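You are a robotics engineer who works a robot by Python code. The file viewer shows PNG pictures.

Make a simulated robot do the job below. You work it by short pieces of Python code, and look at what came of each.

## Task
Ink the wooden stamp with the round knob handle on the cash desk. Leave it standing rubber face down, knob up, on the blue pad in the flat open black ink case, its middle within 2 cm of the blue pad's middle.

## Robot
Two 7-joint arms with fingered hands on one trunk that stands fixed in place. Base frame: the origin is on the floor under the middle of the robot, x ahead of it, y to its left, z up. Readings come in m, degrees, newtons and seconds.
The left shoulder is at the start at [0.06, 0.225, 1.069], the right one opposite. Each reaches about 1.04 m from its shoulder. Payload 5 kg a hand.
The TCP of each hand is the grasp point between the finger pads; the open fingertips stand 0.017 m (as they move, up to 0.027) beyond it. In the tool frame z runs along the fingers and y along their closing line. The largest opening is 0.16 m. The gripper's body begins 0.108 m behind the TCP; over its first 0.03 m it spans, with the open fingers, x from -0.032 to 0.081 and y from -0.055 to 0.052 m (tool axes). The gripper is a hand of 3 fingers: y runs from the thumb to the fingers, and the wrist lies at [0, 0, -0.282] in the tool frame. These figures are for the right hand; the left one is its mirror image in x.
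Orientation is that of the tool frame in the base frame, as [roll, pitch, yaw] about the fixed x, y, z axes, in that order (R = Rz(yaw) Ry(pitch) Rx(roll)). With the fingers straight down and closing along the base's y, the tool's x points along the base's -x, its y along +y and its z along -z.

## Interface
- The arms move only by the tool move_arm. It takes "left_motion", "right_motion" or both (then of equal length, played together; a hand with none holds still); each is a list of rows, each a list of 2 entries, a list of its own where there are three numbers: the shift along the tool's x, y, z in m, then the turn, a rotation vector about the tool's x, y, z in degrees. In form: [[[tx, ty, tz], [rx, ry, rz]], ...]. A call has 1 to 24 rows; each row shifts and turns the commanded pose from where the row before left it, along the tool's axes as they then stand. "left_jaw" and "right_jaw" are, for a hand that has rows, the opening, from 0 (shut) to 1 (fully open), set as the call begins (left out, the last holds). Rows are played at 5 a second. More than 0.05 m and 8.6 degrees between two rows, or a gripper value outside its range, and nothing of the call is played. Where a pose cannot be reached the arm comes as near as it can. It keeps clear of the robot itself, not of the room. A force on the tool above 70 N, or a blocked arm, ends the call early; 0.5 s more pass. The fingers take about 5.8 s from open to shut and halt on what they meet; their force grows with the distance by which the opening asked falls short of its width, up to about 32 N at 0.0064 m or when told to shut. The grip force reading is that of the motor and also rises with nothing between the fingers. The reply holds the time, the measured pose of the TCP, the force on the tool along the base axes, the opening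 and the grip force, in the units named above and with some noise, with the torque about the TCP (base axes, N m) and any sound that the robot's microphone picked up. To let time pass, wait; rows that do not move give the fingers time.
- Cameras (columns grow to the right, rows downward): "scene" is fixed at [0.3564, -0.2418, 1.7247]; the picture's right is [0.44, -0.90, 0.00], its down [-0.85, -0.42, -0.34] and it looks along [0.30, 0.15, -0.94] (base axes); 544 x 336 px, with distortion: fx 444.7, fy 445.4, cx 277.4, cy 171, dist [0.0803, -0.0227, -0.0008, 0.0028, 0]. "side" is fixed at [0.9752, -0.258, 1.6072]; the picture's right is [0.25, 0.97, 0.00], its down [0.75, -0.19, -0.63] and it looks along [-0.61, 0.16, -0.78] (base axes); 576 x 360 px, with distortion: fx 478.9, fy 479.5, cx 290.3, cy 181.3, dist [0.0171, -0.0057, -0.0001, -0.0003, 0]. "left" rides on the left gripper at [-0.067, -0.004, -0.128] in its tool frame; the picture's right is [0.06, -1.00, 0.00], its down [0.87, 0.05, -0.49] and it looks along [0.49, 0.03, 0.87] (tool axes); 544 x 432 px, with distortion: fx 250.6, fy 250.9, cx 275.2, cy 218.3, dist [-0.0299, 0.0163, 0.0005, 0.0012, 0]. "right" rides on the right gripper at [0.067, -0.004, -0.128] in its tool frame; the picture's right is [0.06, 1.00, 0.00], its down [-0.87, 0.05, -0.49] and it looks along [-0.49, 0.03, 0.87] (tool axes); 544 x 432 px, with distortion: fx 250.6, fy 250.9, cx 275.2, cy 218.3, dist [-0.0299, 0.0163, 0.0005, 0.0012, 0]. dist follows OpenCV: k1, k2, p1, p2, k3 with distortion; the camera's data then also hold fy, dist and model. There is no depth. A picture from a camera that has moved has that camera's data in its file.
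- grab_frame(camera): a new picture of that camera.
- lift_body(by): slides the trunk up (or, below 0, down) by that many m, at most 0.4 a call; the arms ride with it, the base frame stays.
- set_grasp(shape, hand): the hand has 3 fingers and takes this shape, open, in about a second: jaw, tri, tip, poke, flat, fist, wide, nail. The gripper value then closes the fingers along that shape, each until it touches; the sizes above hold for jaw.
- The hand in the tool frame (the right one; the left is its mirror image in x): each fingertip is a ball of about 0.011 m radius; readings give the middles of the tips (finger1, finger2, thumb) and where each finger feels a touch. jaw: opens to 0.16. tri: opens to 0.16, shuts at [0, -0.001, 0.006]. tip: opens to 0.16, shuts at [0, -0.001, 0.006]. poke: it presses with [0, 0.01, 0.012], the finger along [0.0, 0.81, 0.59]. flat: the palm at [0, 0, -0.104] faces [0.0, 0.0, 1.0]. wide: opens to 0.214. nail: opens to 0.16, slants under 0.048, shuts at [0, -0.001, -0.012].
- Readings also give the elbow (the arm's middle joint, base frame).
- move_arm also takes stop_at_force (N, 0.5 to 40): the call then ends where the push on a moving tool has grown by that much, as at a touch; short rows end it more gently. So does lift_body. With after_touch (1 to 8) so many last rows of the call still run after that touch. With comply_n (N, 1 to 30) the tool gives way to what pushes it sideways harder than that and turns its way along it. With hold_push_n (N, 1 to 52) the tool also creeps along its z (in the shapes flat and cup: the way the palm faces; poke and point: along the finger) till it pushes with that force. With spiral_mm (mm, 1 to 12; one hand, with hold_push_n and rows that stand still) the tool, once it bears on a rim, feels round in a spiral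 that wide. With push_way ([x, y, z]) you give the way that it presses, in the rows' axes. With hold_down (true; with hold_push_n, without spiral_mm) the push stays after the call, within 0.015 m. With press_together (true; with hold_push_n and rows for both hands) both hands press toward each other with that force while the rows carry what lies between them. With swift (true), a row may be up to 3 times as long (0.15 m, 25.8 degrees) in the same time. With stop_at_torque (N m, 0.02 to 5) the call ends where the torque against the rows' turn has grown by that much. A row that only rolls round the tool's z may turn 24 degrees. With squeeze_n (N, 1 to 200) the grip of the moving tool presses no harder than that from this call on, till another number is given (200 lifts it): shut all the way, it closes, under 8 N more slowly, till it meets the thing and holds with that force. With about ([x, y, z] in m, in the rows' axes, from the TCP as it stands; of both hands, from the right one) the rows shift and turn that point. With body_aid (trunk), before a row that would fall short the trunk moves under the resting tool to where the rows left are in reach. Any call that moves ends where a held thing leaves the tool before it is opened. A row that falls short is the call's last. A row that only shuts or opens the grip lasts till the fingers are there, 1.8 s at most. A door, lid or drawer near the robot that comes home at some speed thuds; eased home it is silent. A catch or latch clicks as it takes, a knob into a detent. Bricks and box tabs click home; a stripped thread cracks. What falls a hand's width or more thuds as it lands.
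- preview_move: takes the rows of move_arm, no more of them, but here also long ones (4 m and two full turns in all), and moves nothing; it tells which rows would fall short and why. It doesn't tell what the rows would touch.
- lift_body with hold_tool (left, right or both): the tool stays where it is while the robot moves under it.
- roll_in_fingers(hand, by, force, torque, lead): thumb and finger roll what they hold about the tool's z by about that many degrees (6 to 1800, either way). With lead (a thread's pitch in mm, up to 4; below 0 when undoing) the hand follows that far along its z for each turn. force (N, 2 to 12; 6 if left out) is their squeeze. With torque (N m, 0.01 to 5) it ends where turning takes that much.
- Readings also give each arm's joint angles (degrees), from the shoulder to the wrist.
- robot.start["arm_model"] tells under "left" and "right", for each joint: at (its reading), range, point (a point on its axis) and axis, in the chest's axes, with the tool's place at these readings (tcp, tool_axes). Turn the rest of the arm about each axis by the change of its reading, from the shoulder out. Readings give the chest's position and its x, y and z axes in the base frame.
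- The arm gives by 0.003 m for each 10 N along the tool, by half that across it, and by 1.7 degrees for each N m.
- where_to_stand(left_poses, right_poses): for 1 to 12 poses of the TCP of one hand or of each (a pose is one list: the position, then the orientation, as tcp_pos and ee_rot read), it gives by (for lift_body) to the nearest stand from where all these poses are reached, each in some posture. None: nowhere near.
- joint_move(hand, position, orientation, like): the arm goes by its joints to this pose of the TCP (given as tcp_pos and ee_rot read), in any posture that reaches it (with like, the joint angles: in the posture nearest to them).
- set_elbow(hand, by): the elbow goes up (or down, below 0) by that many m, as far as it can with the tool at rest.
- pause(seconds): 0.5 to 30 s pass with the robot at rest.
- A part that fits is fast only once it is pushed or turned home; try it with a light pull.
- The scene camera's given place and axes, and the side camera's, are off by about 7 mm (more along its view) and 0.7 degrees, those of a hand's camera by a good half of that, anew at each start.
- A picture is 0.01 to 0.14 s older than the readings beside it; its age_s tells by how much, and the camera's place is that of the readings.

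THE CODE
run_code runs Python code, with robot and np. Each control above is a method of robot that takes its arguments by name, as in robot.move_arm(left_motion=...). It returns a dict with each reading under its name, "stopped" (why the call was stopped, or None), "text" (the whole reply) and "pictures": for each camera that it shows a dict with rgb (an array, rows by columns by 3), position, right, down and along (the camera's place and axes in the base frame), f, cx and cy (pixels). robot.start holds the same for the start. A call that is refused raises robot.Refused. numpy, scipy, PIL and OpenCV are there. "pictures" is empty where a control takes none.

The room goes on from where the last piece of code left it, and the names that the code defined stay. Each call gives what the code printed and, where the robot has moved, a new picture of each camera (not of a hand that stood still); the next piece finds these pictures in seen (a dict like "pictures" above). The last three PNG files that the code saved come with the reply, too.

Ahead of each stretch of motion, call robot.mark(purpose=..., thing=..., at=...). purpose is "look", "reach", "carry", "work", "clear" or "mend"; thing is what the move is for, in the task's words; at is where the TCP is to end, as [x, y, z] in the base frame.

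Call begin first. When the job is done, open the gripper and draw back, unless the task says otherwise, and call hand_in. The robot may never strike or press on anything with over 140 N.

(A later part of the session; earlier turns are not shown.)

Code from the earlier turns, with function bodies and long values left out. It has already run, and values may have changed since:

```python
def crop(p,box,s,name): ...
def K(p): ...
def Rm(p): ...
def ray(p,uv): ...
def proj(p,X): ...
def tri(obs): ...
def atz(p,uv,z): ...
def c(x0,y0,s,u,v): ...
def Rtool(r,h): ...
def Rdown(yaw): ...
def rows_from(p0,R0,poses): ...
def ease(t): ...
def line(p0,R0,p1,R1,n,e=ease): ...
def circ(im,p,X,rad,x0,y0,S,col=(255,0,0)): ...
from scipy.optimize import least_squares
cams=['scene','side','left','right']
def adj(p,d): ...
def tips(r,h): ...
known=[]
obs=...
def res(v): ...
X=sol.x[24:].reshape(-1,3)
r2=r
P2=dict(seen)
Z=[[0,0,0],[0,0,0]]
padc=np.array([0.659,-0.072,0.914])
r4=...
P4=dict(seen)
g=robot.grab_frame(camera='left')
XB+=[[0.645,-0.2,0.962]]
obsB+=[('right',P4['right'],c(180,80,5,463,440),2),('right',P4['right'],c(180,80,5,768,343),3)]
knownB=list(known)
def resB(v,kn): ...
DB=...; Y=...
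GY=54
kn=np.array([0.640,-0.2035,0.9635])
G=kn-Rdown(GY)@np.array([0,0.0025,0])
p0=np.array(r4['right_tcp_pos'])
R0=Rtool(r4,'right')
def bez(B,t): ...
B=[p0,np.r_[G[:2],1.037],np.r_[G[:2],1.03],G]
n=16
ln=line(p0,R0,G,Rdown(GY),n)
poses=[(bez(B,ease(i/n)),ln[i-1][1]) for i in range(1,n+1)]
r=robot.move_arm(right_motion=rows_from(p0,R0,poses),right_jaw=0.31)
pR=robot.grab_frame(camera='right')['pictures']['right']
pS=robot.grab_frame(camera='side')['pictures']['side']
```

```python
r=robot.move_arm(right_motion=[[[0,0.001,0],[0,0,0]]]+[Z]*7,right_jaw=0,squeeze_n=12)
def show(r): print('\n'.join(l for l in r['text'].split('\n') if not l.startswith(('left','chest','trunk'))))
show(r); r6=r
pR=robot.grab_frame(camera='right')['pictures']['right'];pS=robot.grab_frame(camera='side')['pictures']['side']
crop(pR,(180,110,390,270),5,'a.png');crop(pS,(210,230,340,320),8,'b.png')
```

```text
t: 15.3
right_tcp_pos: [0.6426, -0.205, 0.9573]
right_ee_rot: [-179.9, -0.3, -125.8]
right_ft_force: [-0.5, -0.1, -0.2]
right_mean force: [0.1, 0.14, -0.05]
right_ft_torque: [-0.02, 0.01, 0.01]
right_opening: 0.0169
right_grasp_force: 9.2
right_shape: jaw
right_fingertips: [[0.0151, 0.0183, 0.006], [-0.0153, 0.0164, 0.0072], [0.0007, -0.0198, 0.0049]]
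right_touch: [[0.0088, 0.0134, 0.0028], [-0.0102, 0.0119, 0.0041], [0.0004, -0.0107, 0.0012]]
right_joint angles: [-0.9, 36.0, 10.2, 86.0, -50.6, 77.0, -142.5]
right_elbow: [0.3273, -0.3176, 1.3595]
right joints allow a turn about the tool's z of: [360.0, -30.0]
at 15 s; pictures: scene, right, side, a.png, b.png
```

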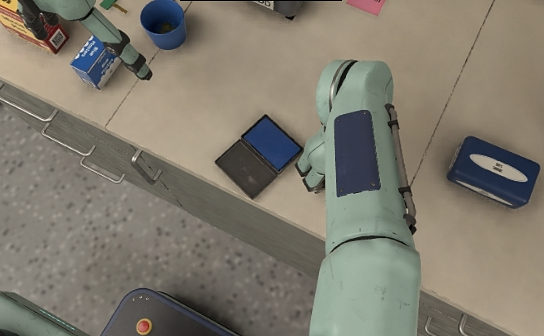

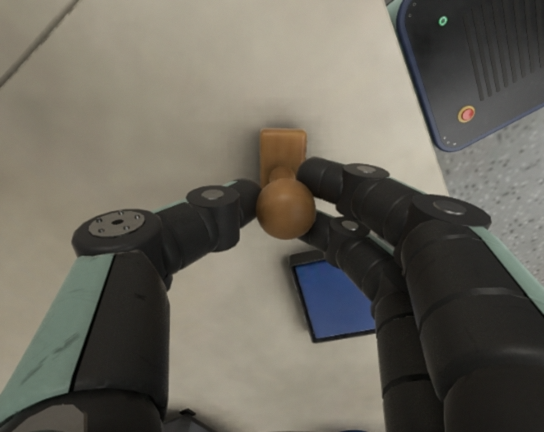

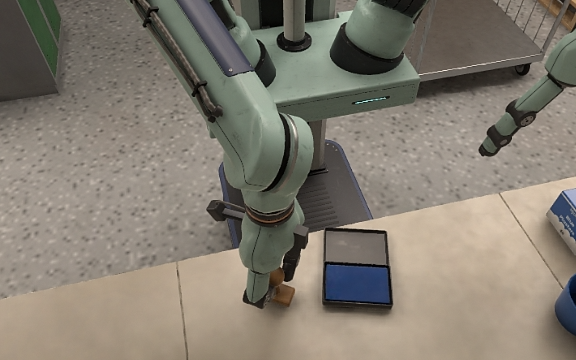

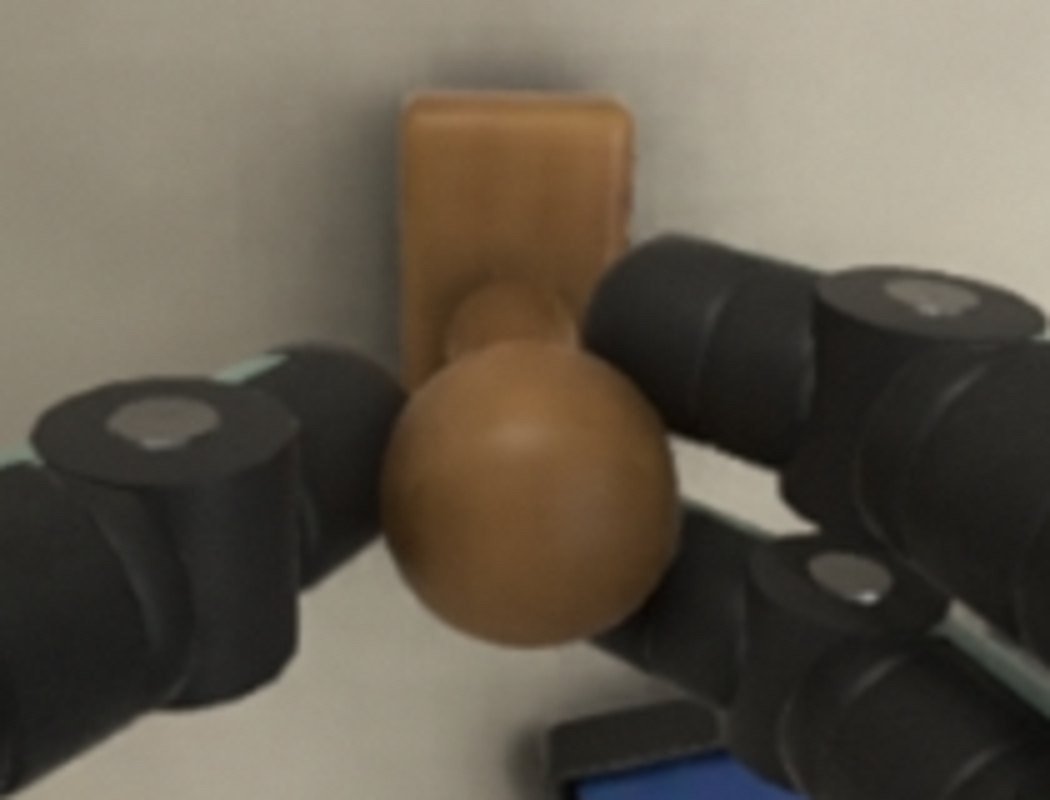

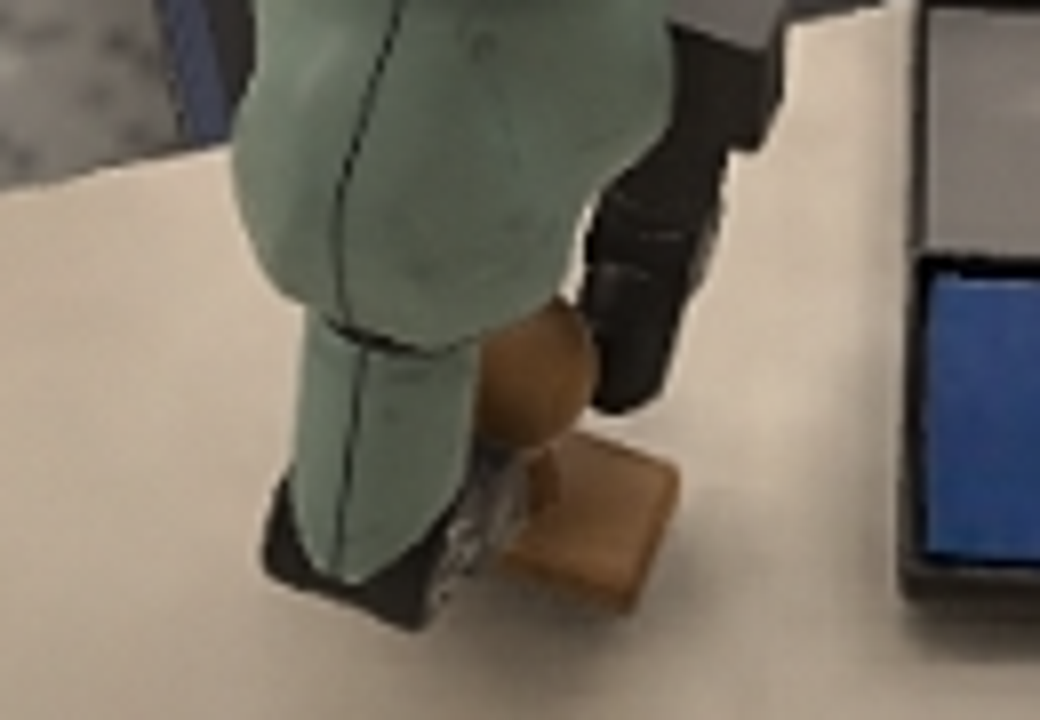

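```python
YAW=69
off=Rdown(YAW)@np.array([-0.0005,0.002,0])
p0=np.array(r6['right_tcp_pos']); E=np.array([padc[0]-off[0],padc[1]-off[1],0.986])
B=[p0,p0+[0,0,0.065],E+[0,0,0.025],E]
n=20;poses=[]
for i in range(1,n+1):
    t=0.5*ease(i/n)+0.5*i/n
    poses.append((bez(B,t),Rdown(GY+(YAW-GY)*(3*t*t-2*t**3))))
print(np.array([q-p0 for q,_ in poses])[::2])
rows=rows_from(p0,Rdown(GY),poses)
pv=robot.preview_move(right_motion=rows)['text'];print(pv)
if 'every row is in reach' in pv:
    robot.mark(purpose="carry",thing="wooden stamp to the blue pad in the ink case",at=[E[0],E[1],0.971])
    r=robot.move_arm(right_motion=rows);show(r);r7=r
    pR=robot.grab_frame(camera='right')['pictures']['right'];pS=robot.grab_frame(camera='side')['pictures']['side'];pL=robot.grab_frame(camera='left')['pictures']['left']
    crop(pR,(180,80,390,270),5,'a.png');crop(pS,(290,215,430,330),7,'b.png');crop(pL,(404,0,544,170),5,'c.png')
```

```text
[[0.     0.0003 0.0053]
 [0.0005 0.0039 0.0176]
 [0.0019 0.0135 0.0301]
 [0.0042 0.0304 0.0404]
 [0.0073 0.0533 0.0467]
 [0.0108 0.0785 0.0484]
 [0.0139 0.1014 0.0462]
 [0.0162 0.1183 0.0415]
 [0.0176 0.128  0.0359]
 [0.018  0.1315 0.0308]]
every row is in reach
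right fingertips at the last pose, as now bent (base frame): [[0.637, -0.081, 0.98], [0.648, -0.053, 0.979], [0.678, -0.08, 0.982]]
t: 19.7
right_tcp_pos: [0.6605, -0.0741, 0.986]
right_ee_rot: [179.9, -0.2, -111.2]
right_ft_force: [0.7, 0.2, 0.7]
right_ft_torque: [0.02, -0.01, 0.02]
right_opening: 0.0166
right_grasp_force: 8.8
right_shape: jaw
right_fingertips: [[0.0151, 0.0183, 0.006], [-0.0153, 0.0164, 0.0072], [-0.0002, -0.0206, 0.0052]]
right_touch: [[0.009, 0.013, 0.0028], [-0.0104, 0.0113, 0.0042], [0.0001, -0.0105, 0.0019]]
right_joint angles: [-11.7, 44.2, 13.3, 73.8, -54.5, 87.1, -151.3]
right_elbow: [0.357, -0.2451, 1.3391]
right joints allow a turn about the tool's z of: [360.0, -20.0]
at 20 s; pictures: scene, right, side, a.png, b.png, c.png
```

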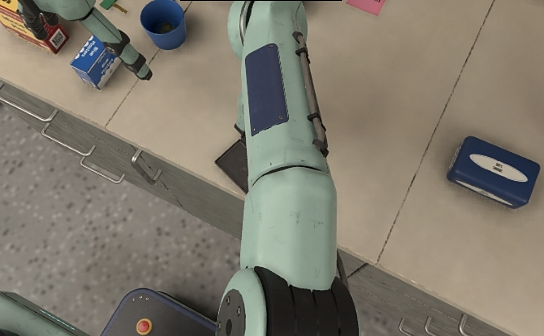

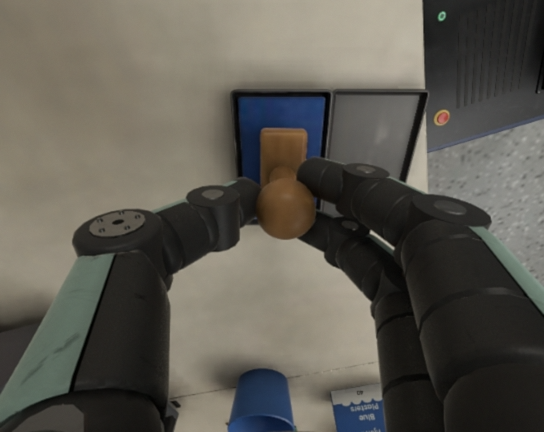

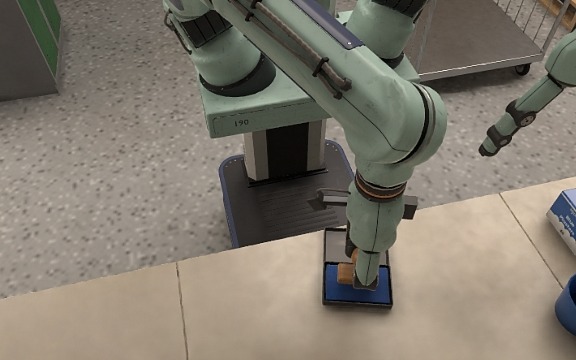

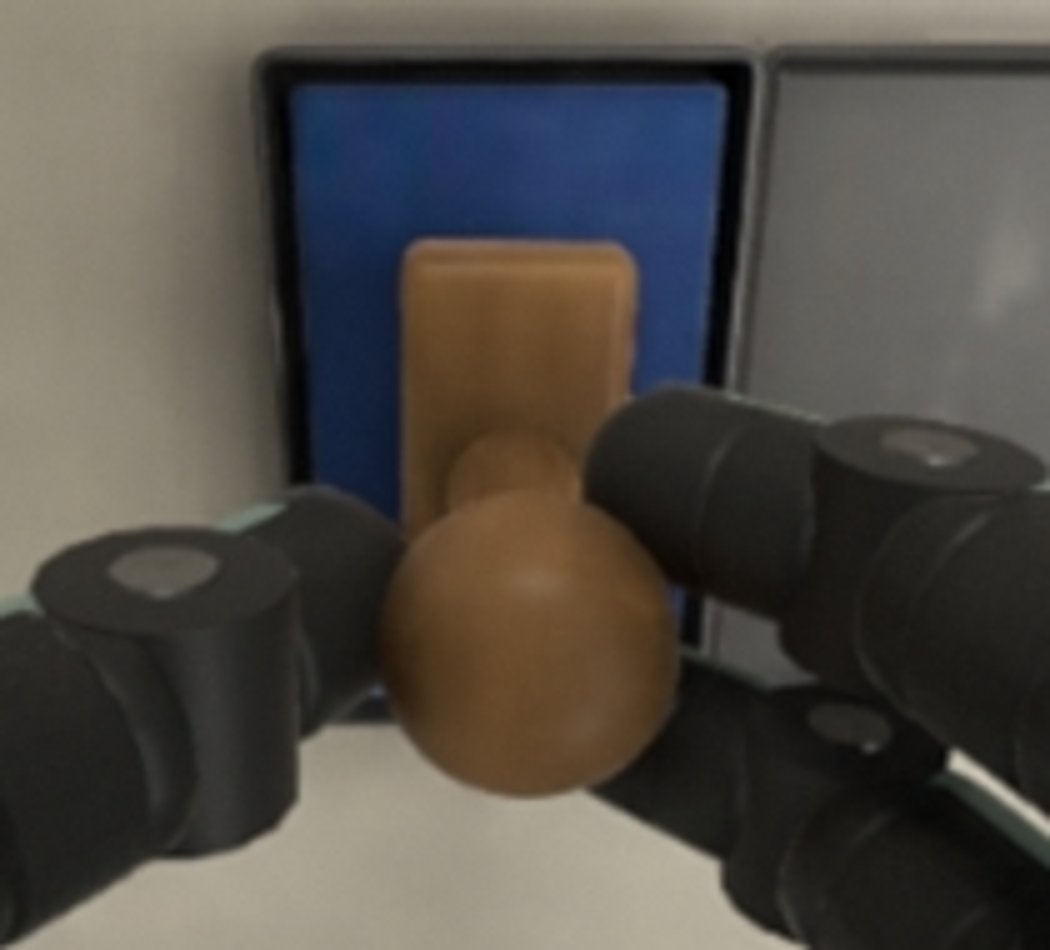

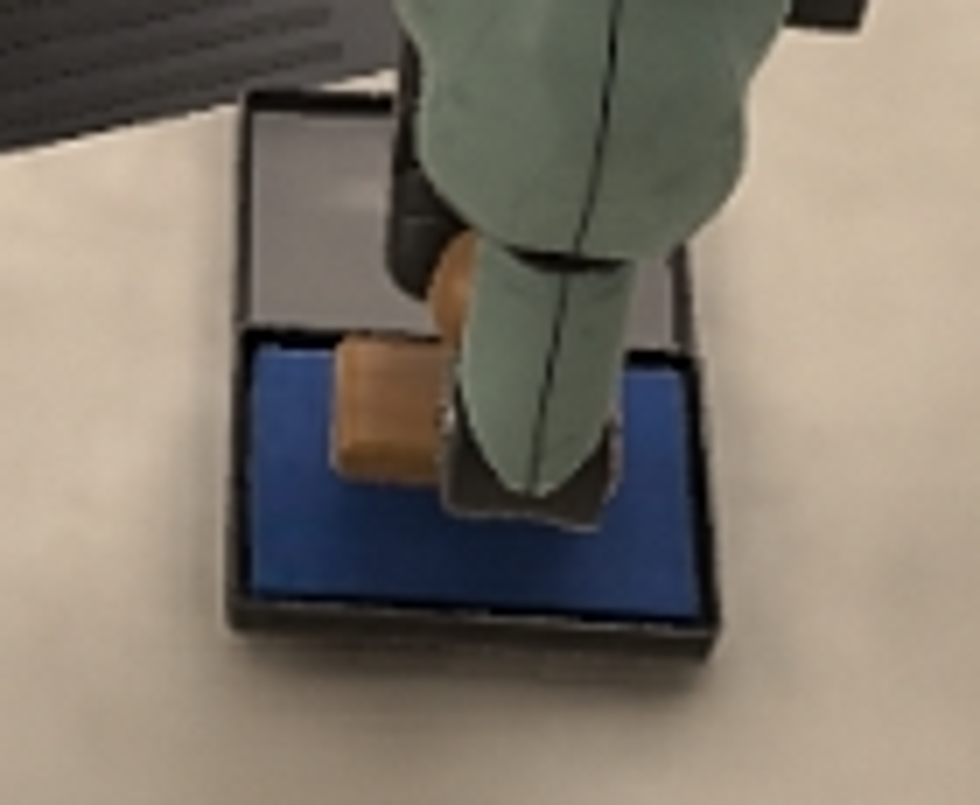

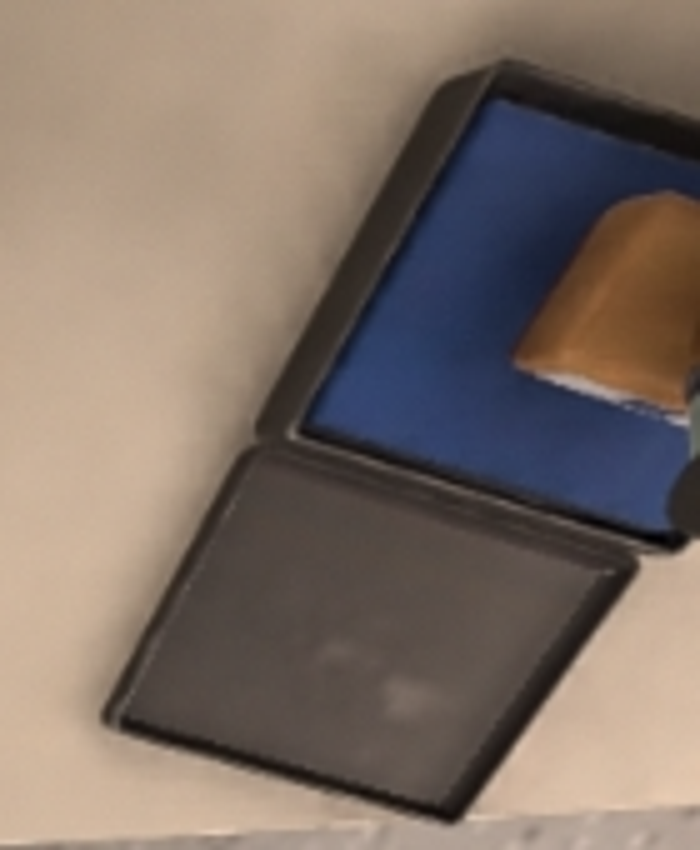

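```python
q=adj(pR,DB['right']);print(atz(q,c(180,80,5,293,88),0.9144),atz(q,c(180,80,5,725,86),0.9144))
r=robot.move_arm(right_motion=[[[0,0,0.004],[0,0,0]]]*2+[[[0,0,0.0015],[0,0,0]]]*10,stop_at_force=3)
show(r);r8=r
pR=robot.grab_frame(camera='right')['pictures']['right'];pS=robot.grab_frame(camera='side')['pictures']['side'];pL=robot.grab_frame(camera='left')['pictures']['left']
crop(pR,(180,80,390,270),5,'a.png');crop(pS,(290,215,430,330),7,'b.png');crop(pL,(404,0,544,170),5,'c.png')
```

```text
[ 0.6738 -0.1289  0.9144] [ 0.6155 -0.1103  0.9144]
t: 22.7
right_tcp_pos: [0.6589, -0.0743, 0.9613]
right_ee_rot: [179.8, -0.2, -111.2]
right_ft_force: [0.2, -0.3, -0.9]
right_ft_torque: [0.02, 0.02, -0.03]
right_opening: 0.014
right_grasp_force: 12.2
right_shape: jaw
right_fingertips: [[0.0148, 0.0162, 0.005], [-0.0152, 0.0115, 0.0048], [-0.0002, -0.0161, 0.0029]]
right_touch: [[0.0098, 0.0116, 0.0021], [-0.0079, 0.0098, 0.0017], [0.001, -0.0068, 0.0012]]
right_joint angles: [-10.8, 45.2, 13.3, 76.2, -54.0, 83.3, -148.9]
right_elbow: [0.3654, -0.2492, 1.3335]
right joints allow a turn about the tool's z of: [360.0, -30.0]
at 23 s; pictures: scene, right, side, a.png, b.png, c.png
```

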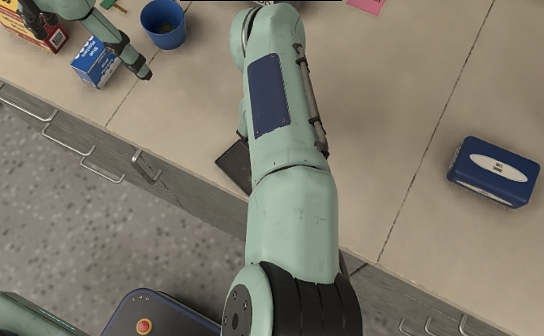

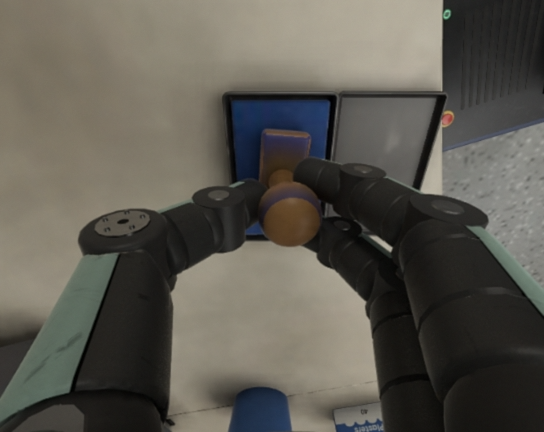

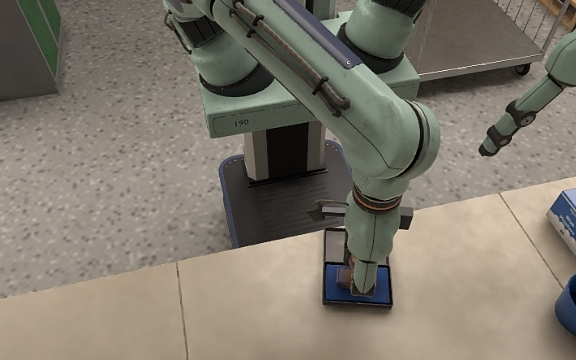

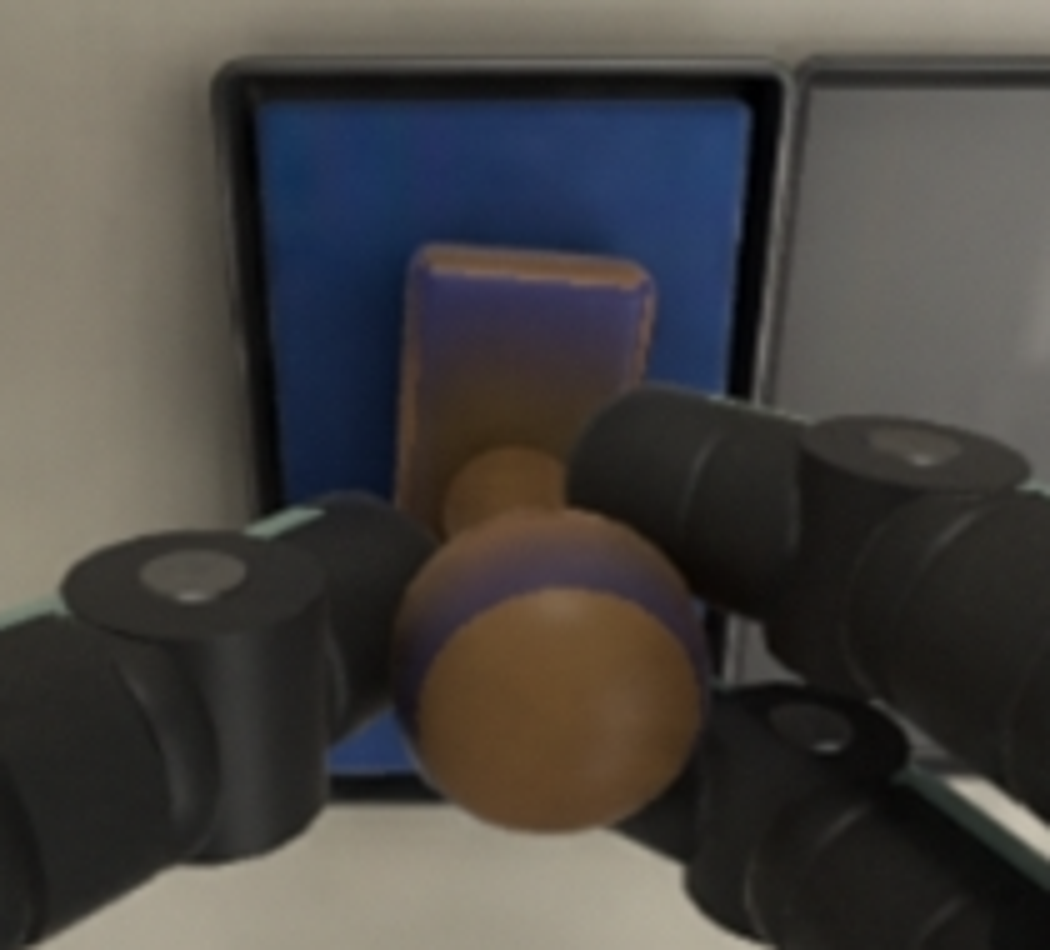

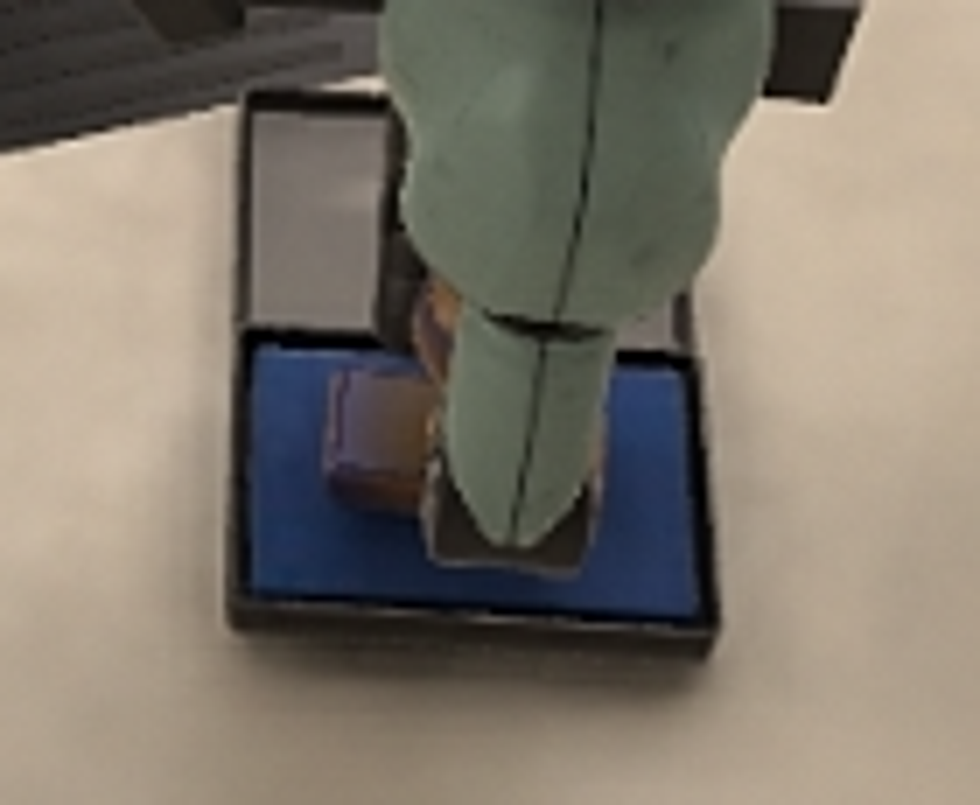

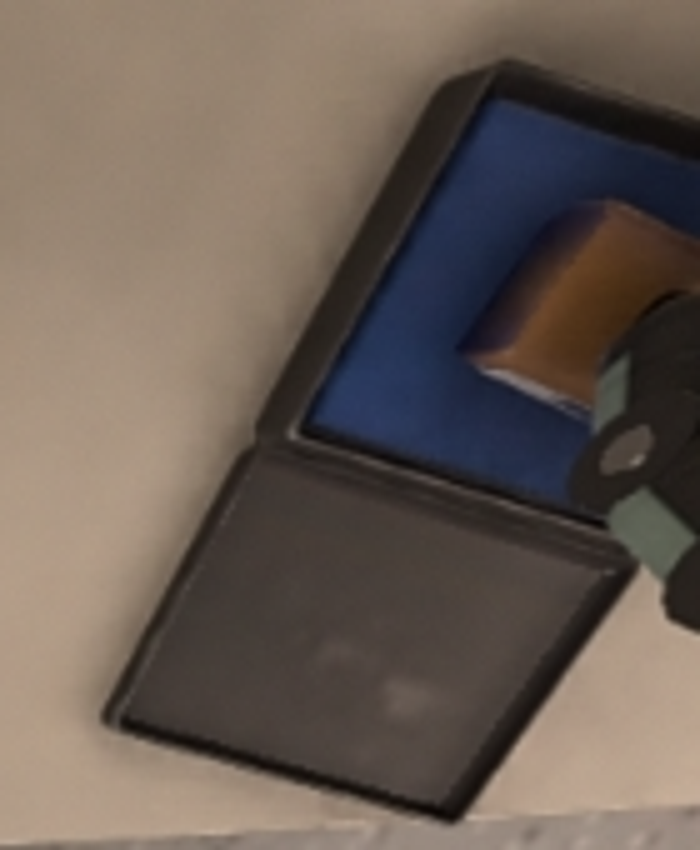

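```python
robot.mark(purpose="clear",thing="wooden stamp standing on the blue pad",at=[0.60,-0.20,1.11])
r=robot.move_arm(right_motion=[Z],right_jaw=0.36)
show(r);r9=r
pR=robot.grab_frame(camera='right')['pictures']['right'];pL=robot.grab_frame(camera='left')['pictures']['left']
crop(pR,(180,80,390,270),5,'a.png');crop(pL,(404,0,544,170),5,'c.png')
```

```text
t: 24.3
right_tcp_pos: [0.6591, -0.0741, 0.9617]
right_ee_rot: [179.9, -0.1, -111.2]
right_ft_force: [0.2, -0.3, 0.3]
right_mean force: [-0.08, -0.03, -0.01]
right_ft_torque: [0.01, 0.02, 0.0]
right_opening: 0.0568
right_grasp_force: 0.0
right_shape: jaw
right_fingertips: [[0.0154, 0.0391, 0.0053], [-0.0147, 0.0385, 0.0059], [0.0007, -0.0404, 0.005]]
right_joint angles: [-10.8, 45.1, 13.4, 76.2, -54.0, 83.3, -148.9]
right_elbow: [0.3651, -0.2486, 1.3325]
right joints allow a turn about the tool's z of: [360.0, -30.0]
at 24 s; pictures: scene, right, side, a.png, c.png
```

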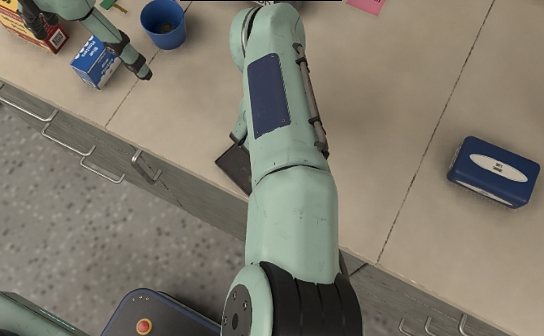

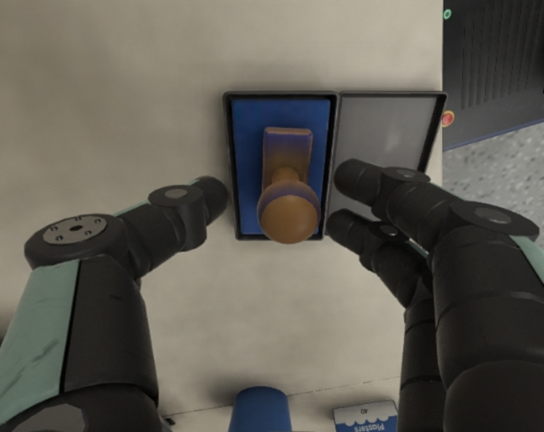

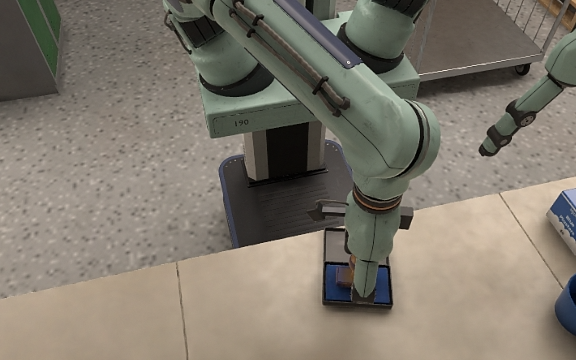

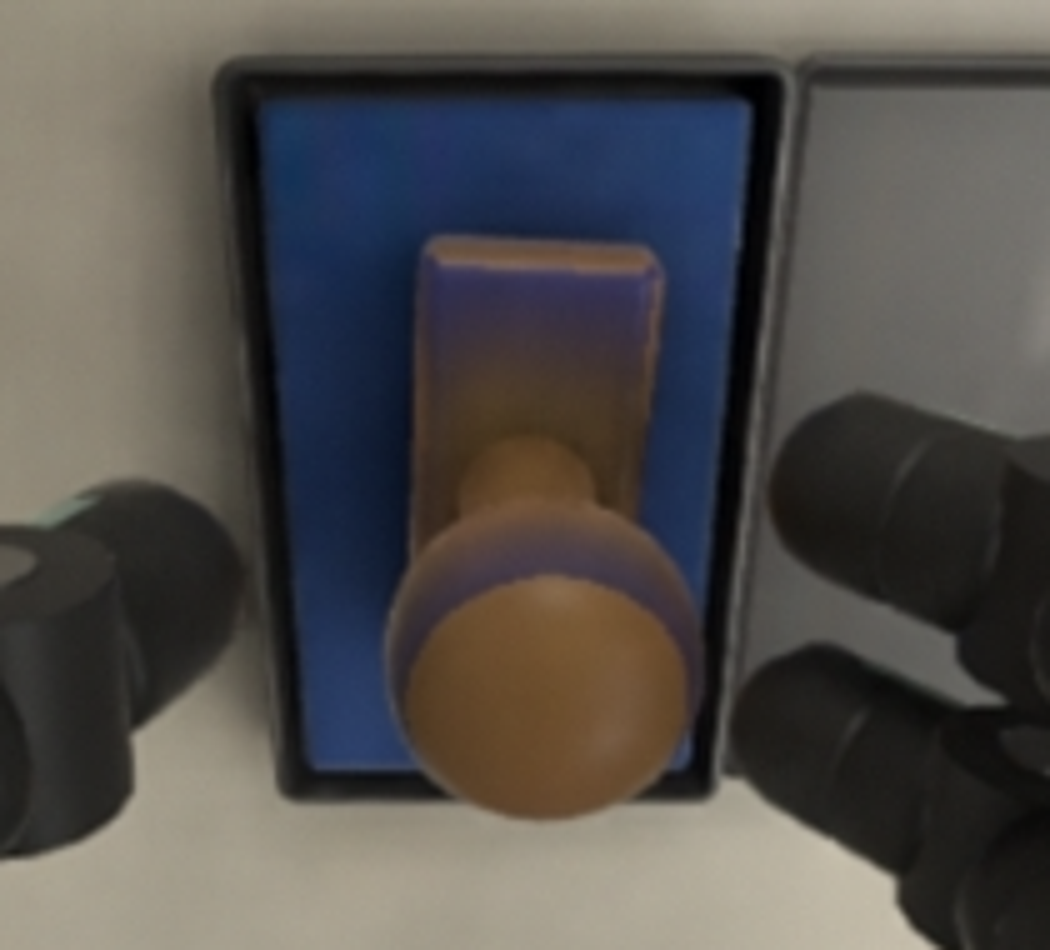

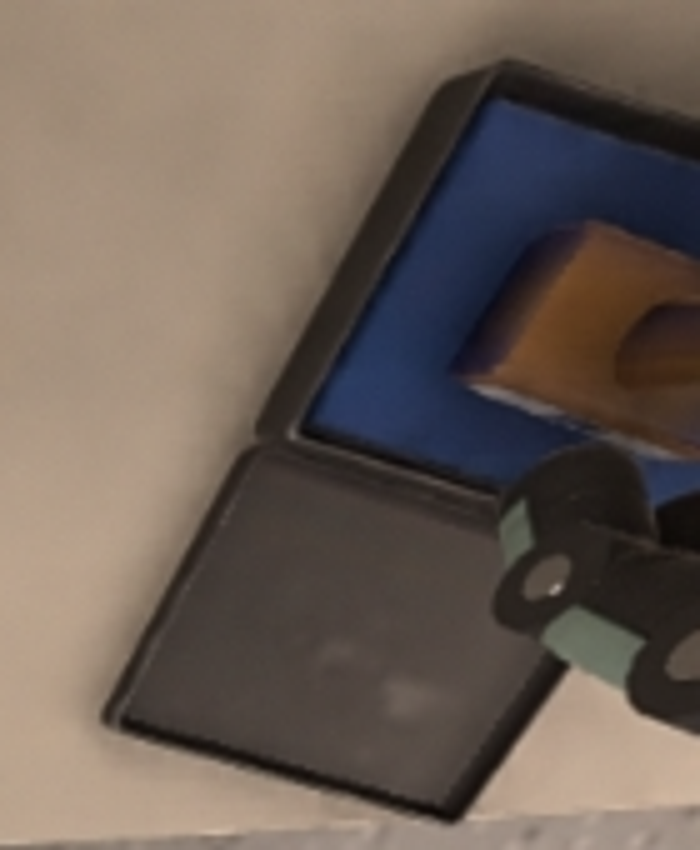

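```python
p0=np.array(r9['right_tcp_pos']);E=np.array([0.60,-0.22,1.11])
B=[p0,p0+[0,0,0.09],p0+[0,0,0.145],E]
n=16;poses=[]
for i in range(1,n+1):
    t=ease(i/n);poses.append((bez(B,t),Rdown(YAW-20*t**3)))
rows=rows_from(p0,Rdown(YAW),poses)
pv=robot.preview_move(right_motion=rows)['text'];print(pv)
if 'every row is in reach' in pv:
    robot.mark(purpose="clear",thing="wooden stamp standing on the blue pad",at=E.tolist())
    r=robot.move_arm(right_motion=rows,right_jaw=0.8);show(r)
    pR=robot.grab_frame(camera='right')['pictures']['right'];pS=robot.grab_frame(camera='side')['pictures']['side'];pC=robot.grab_frame(camera='scene')['pictures']['scene']
    crop(pC,(205,105,315,205),8,'a.png');crop(pS,(305,218,405,318),8,'b.png')
```

```text
every row is in reach
right fingertips at the last pose, as now bent (base frame): [[0.561, -0.205, 1.106], [0.58, -0.182, 1.106], [0.63, -0.245, 1.107]]
t: 27.9
right_tcp_pos: [0.5997, -0.2191, 1.1091]
right_ee_rot: [179.9, 0.2, -131.2]
right_ft_force: [0.0, 0.5, -0.1]
right_ft_torque: [-0.01, 0.0, -0.03]
right_opening: 0.1273
right_grasp_force: 0.1
right_shape: jaw
right_fingertips: [[0.0153, 0.0736, 0.0066], [-0.0143, 0.0745, 0.0058], [-0.0004, -0.0763, 0.0054]]
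right_joint angles: [-6.4, 24.4, 8.1, 80.0, -52.7, 97.9, -150.2]
right_elbow: [0.2573, -0.3188, 1.4073]
right joints allow a turn about the tool's z of: [360.0, -20.0]
at 28 s; pictures: scene, right, side, a.png, b.png
```

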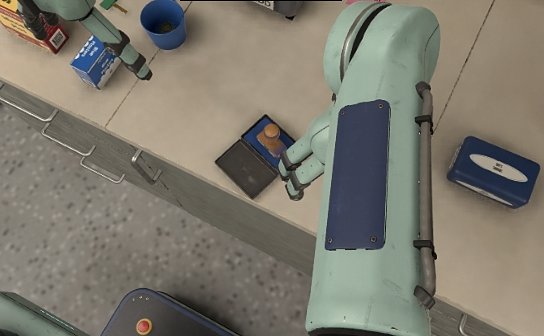

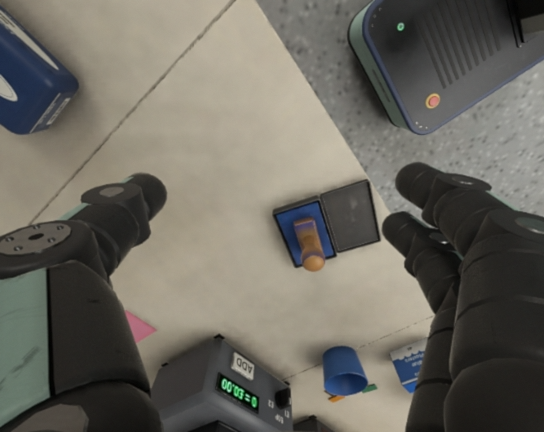

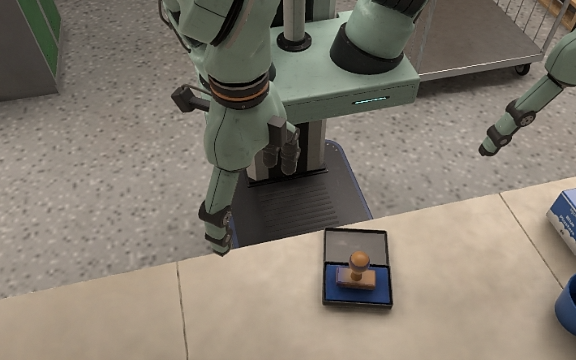

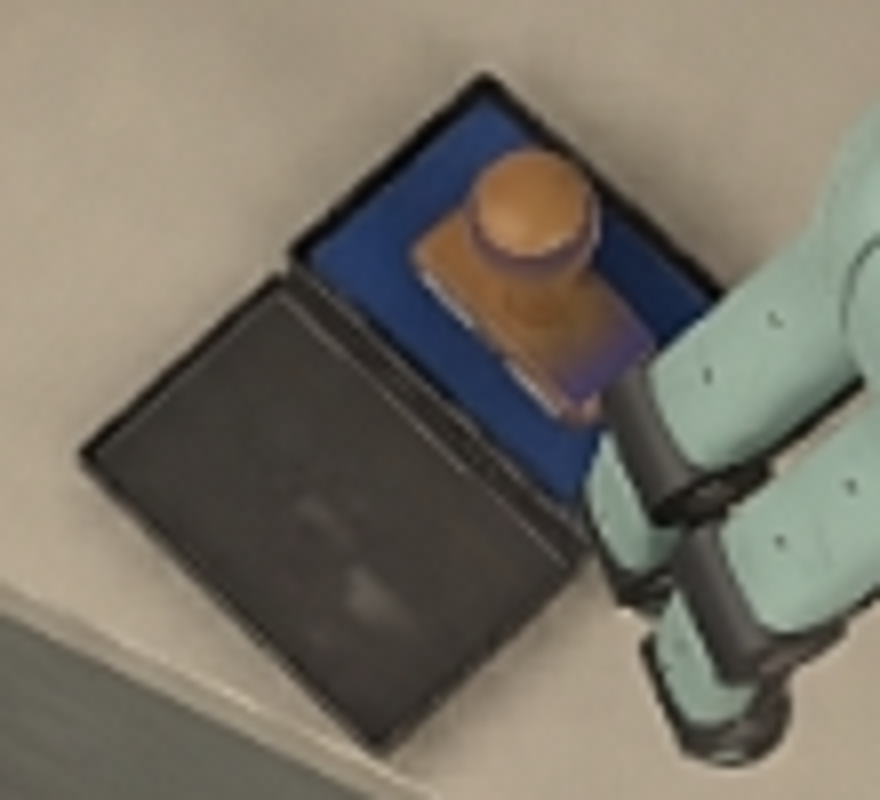

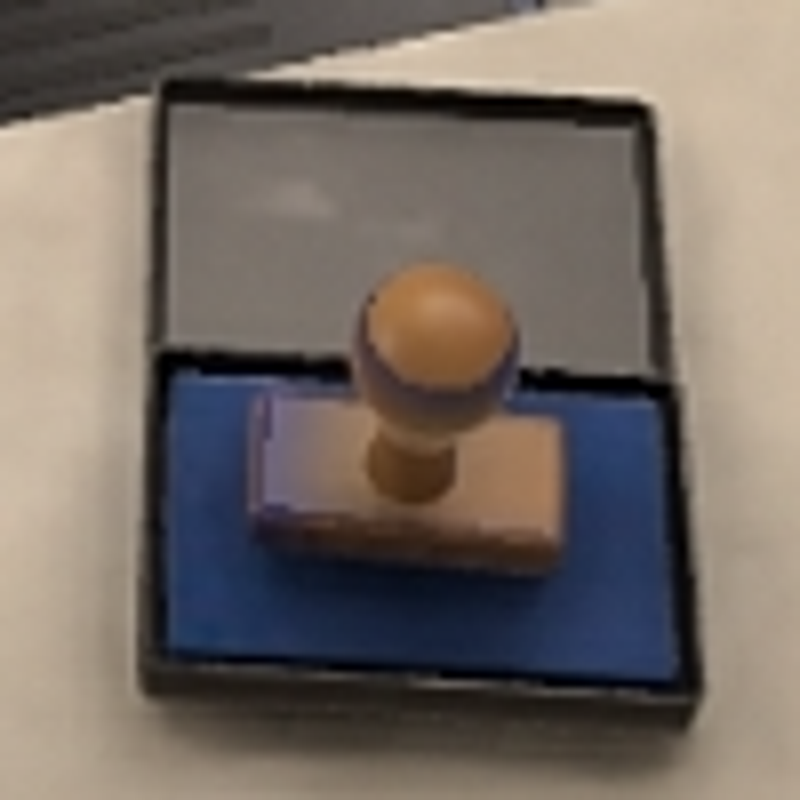

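```python
k,e=tri([(adj(pC,DB['scene']),c(205,105,8,533,217)),(adj(pS,DB['side']),c(305,218,8,437,347)),(adj(pR,DB['right']),(313.5,260))])
print(k,e,'offset from pad middle',np.linalg.norm((k-Y[1:5].mean(0))[:2]))
```

```text
[ 0.6547 -0.074   0.9775] [0.0001, 0.0001, 0.0] offset from pad middle 0.00451212038196151
at 28 s; pictures: none, as the robot has not moved
```

Request:
hand_in()

```text
Handed in.
```

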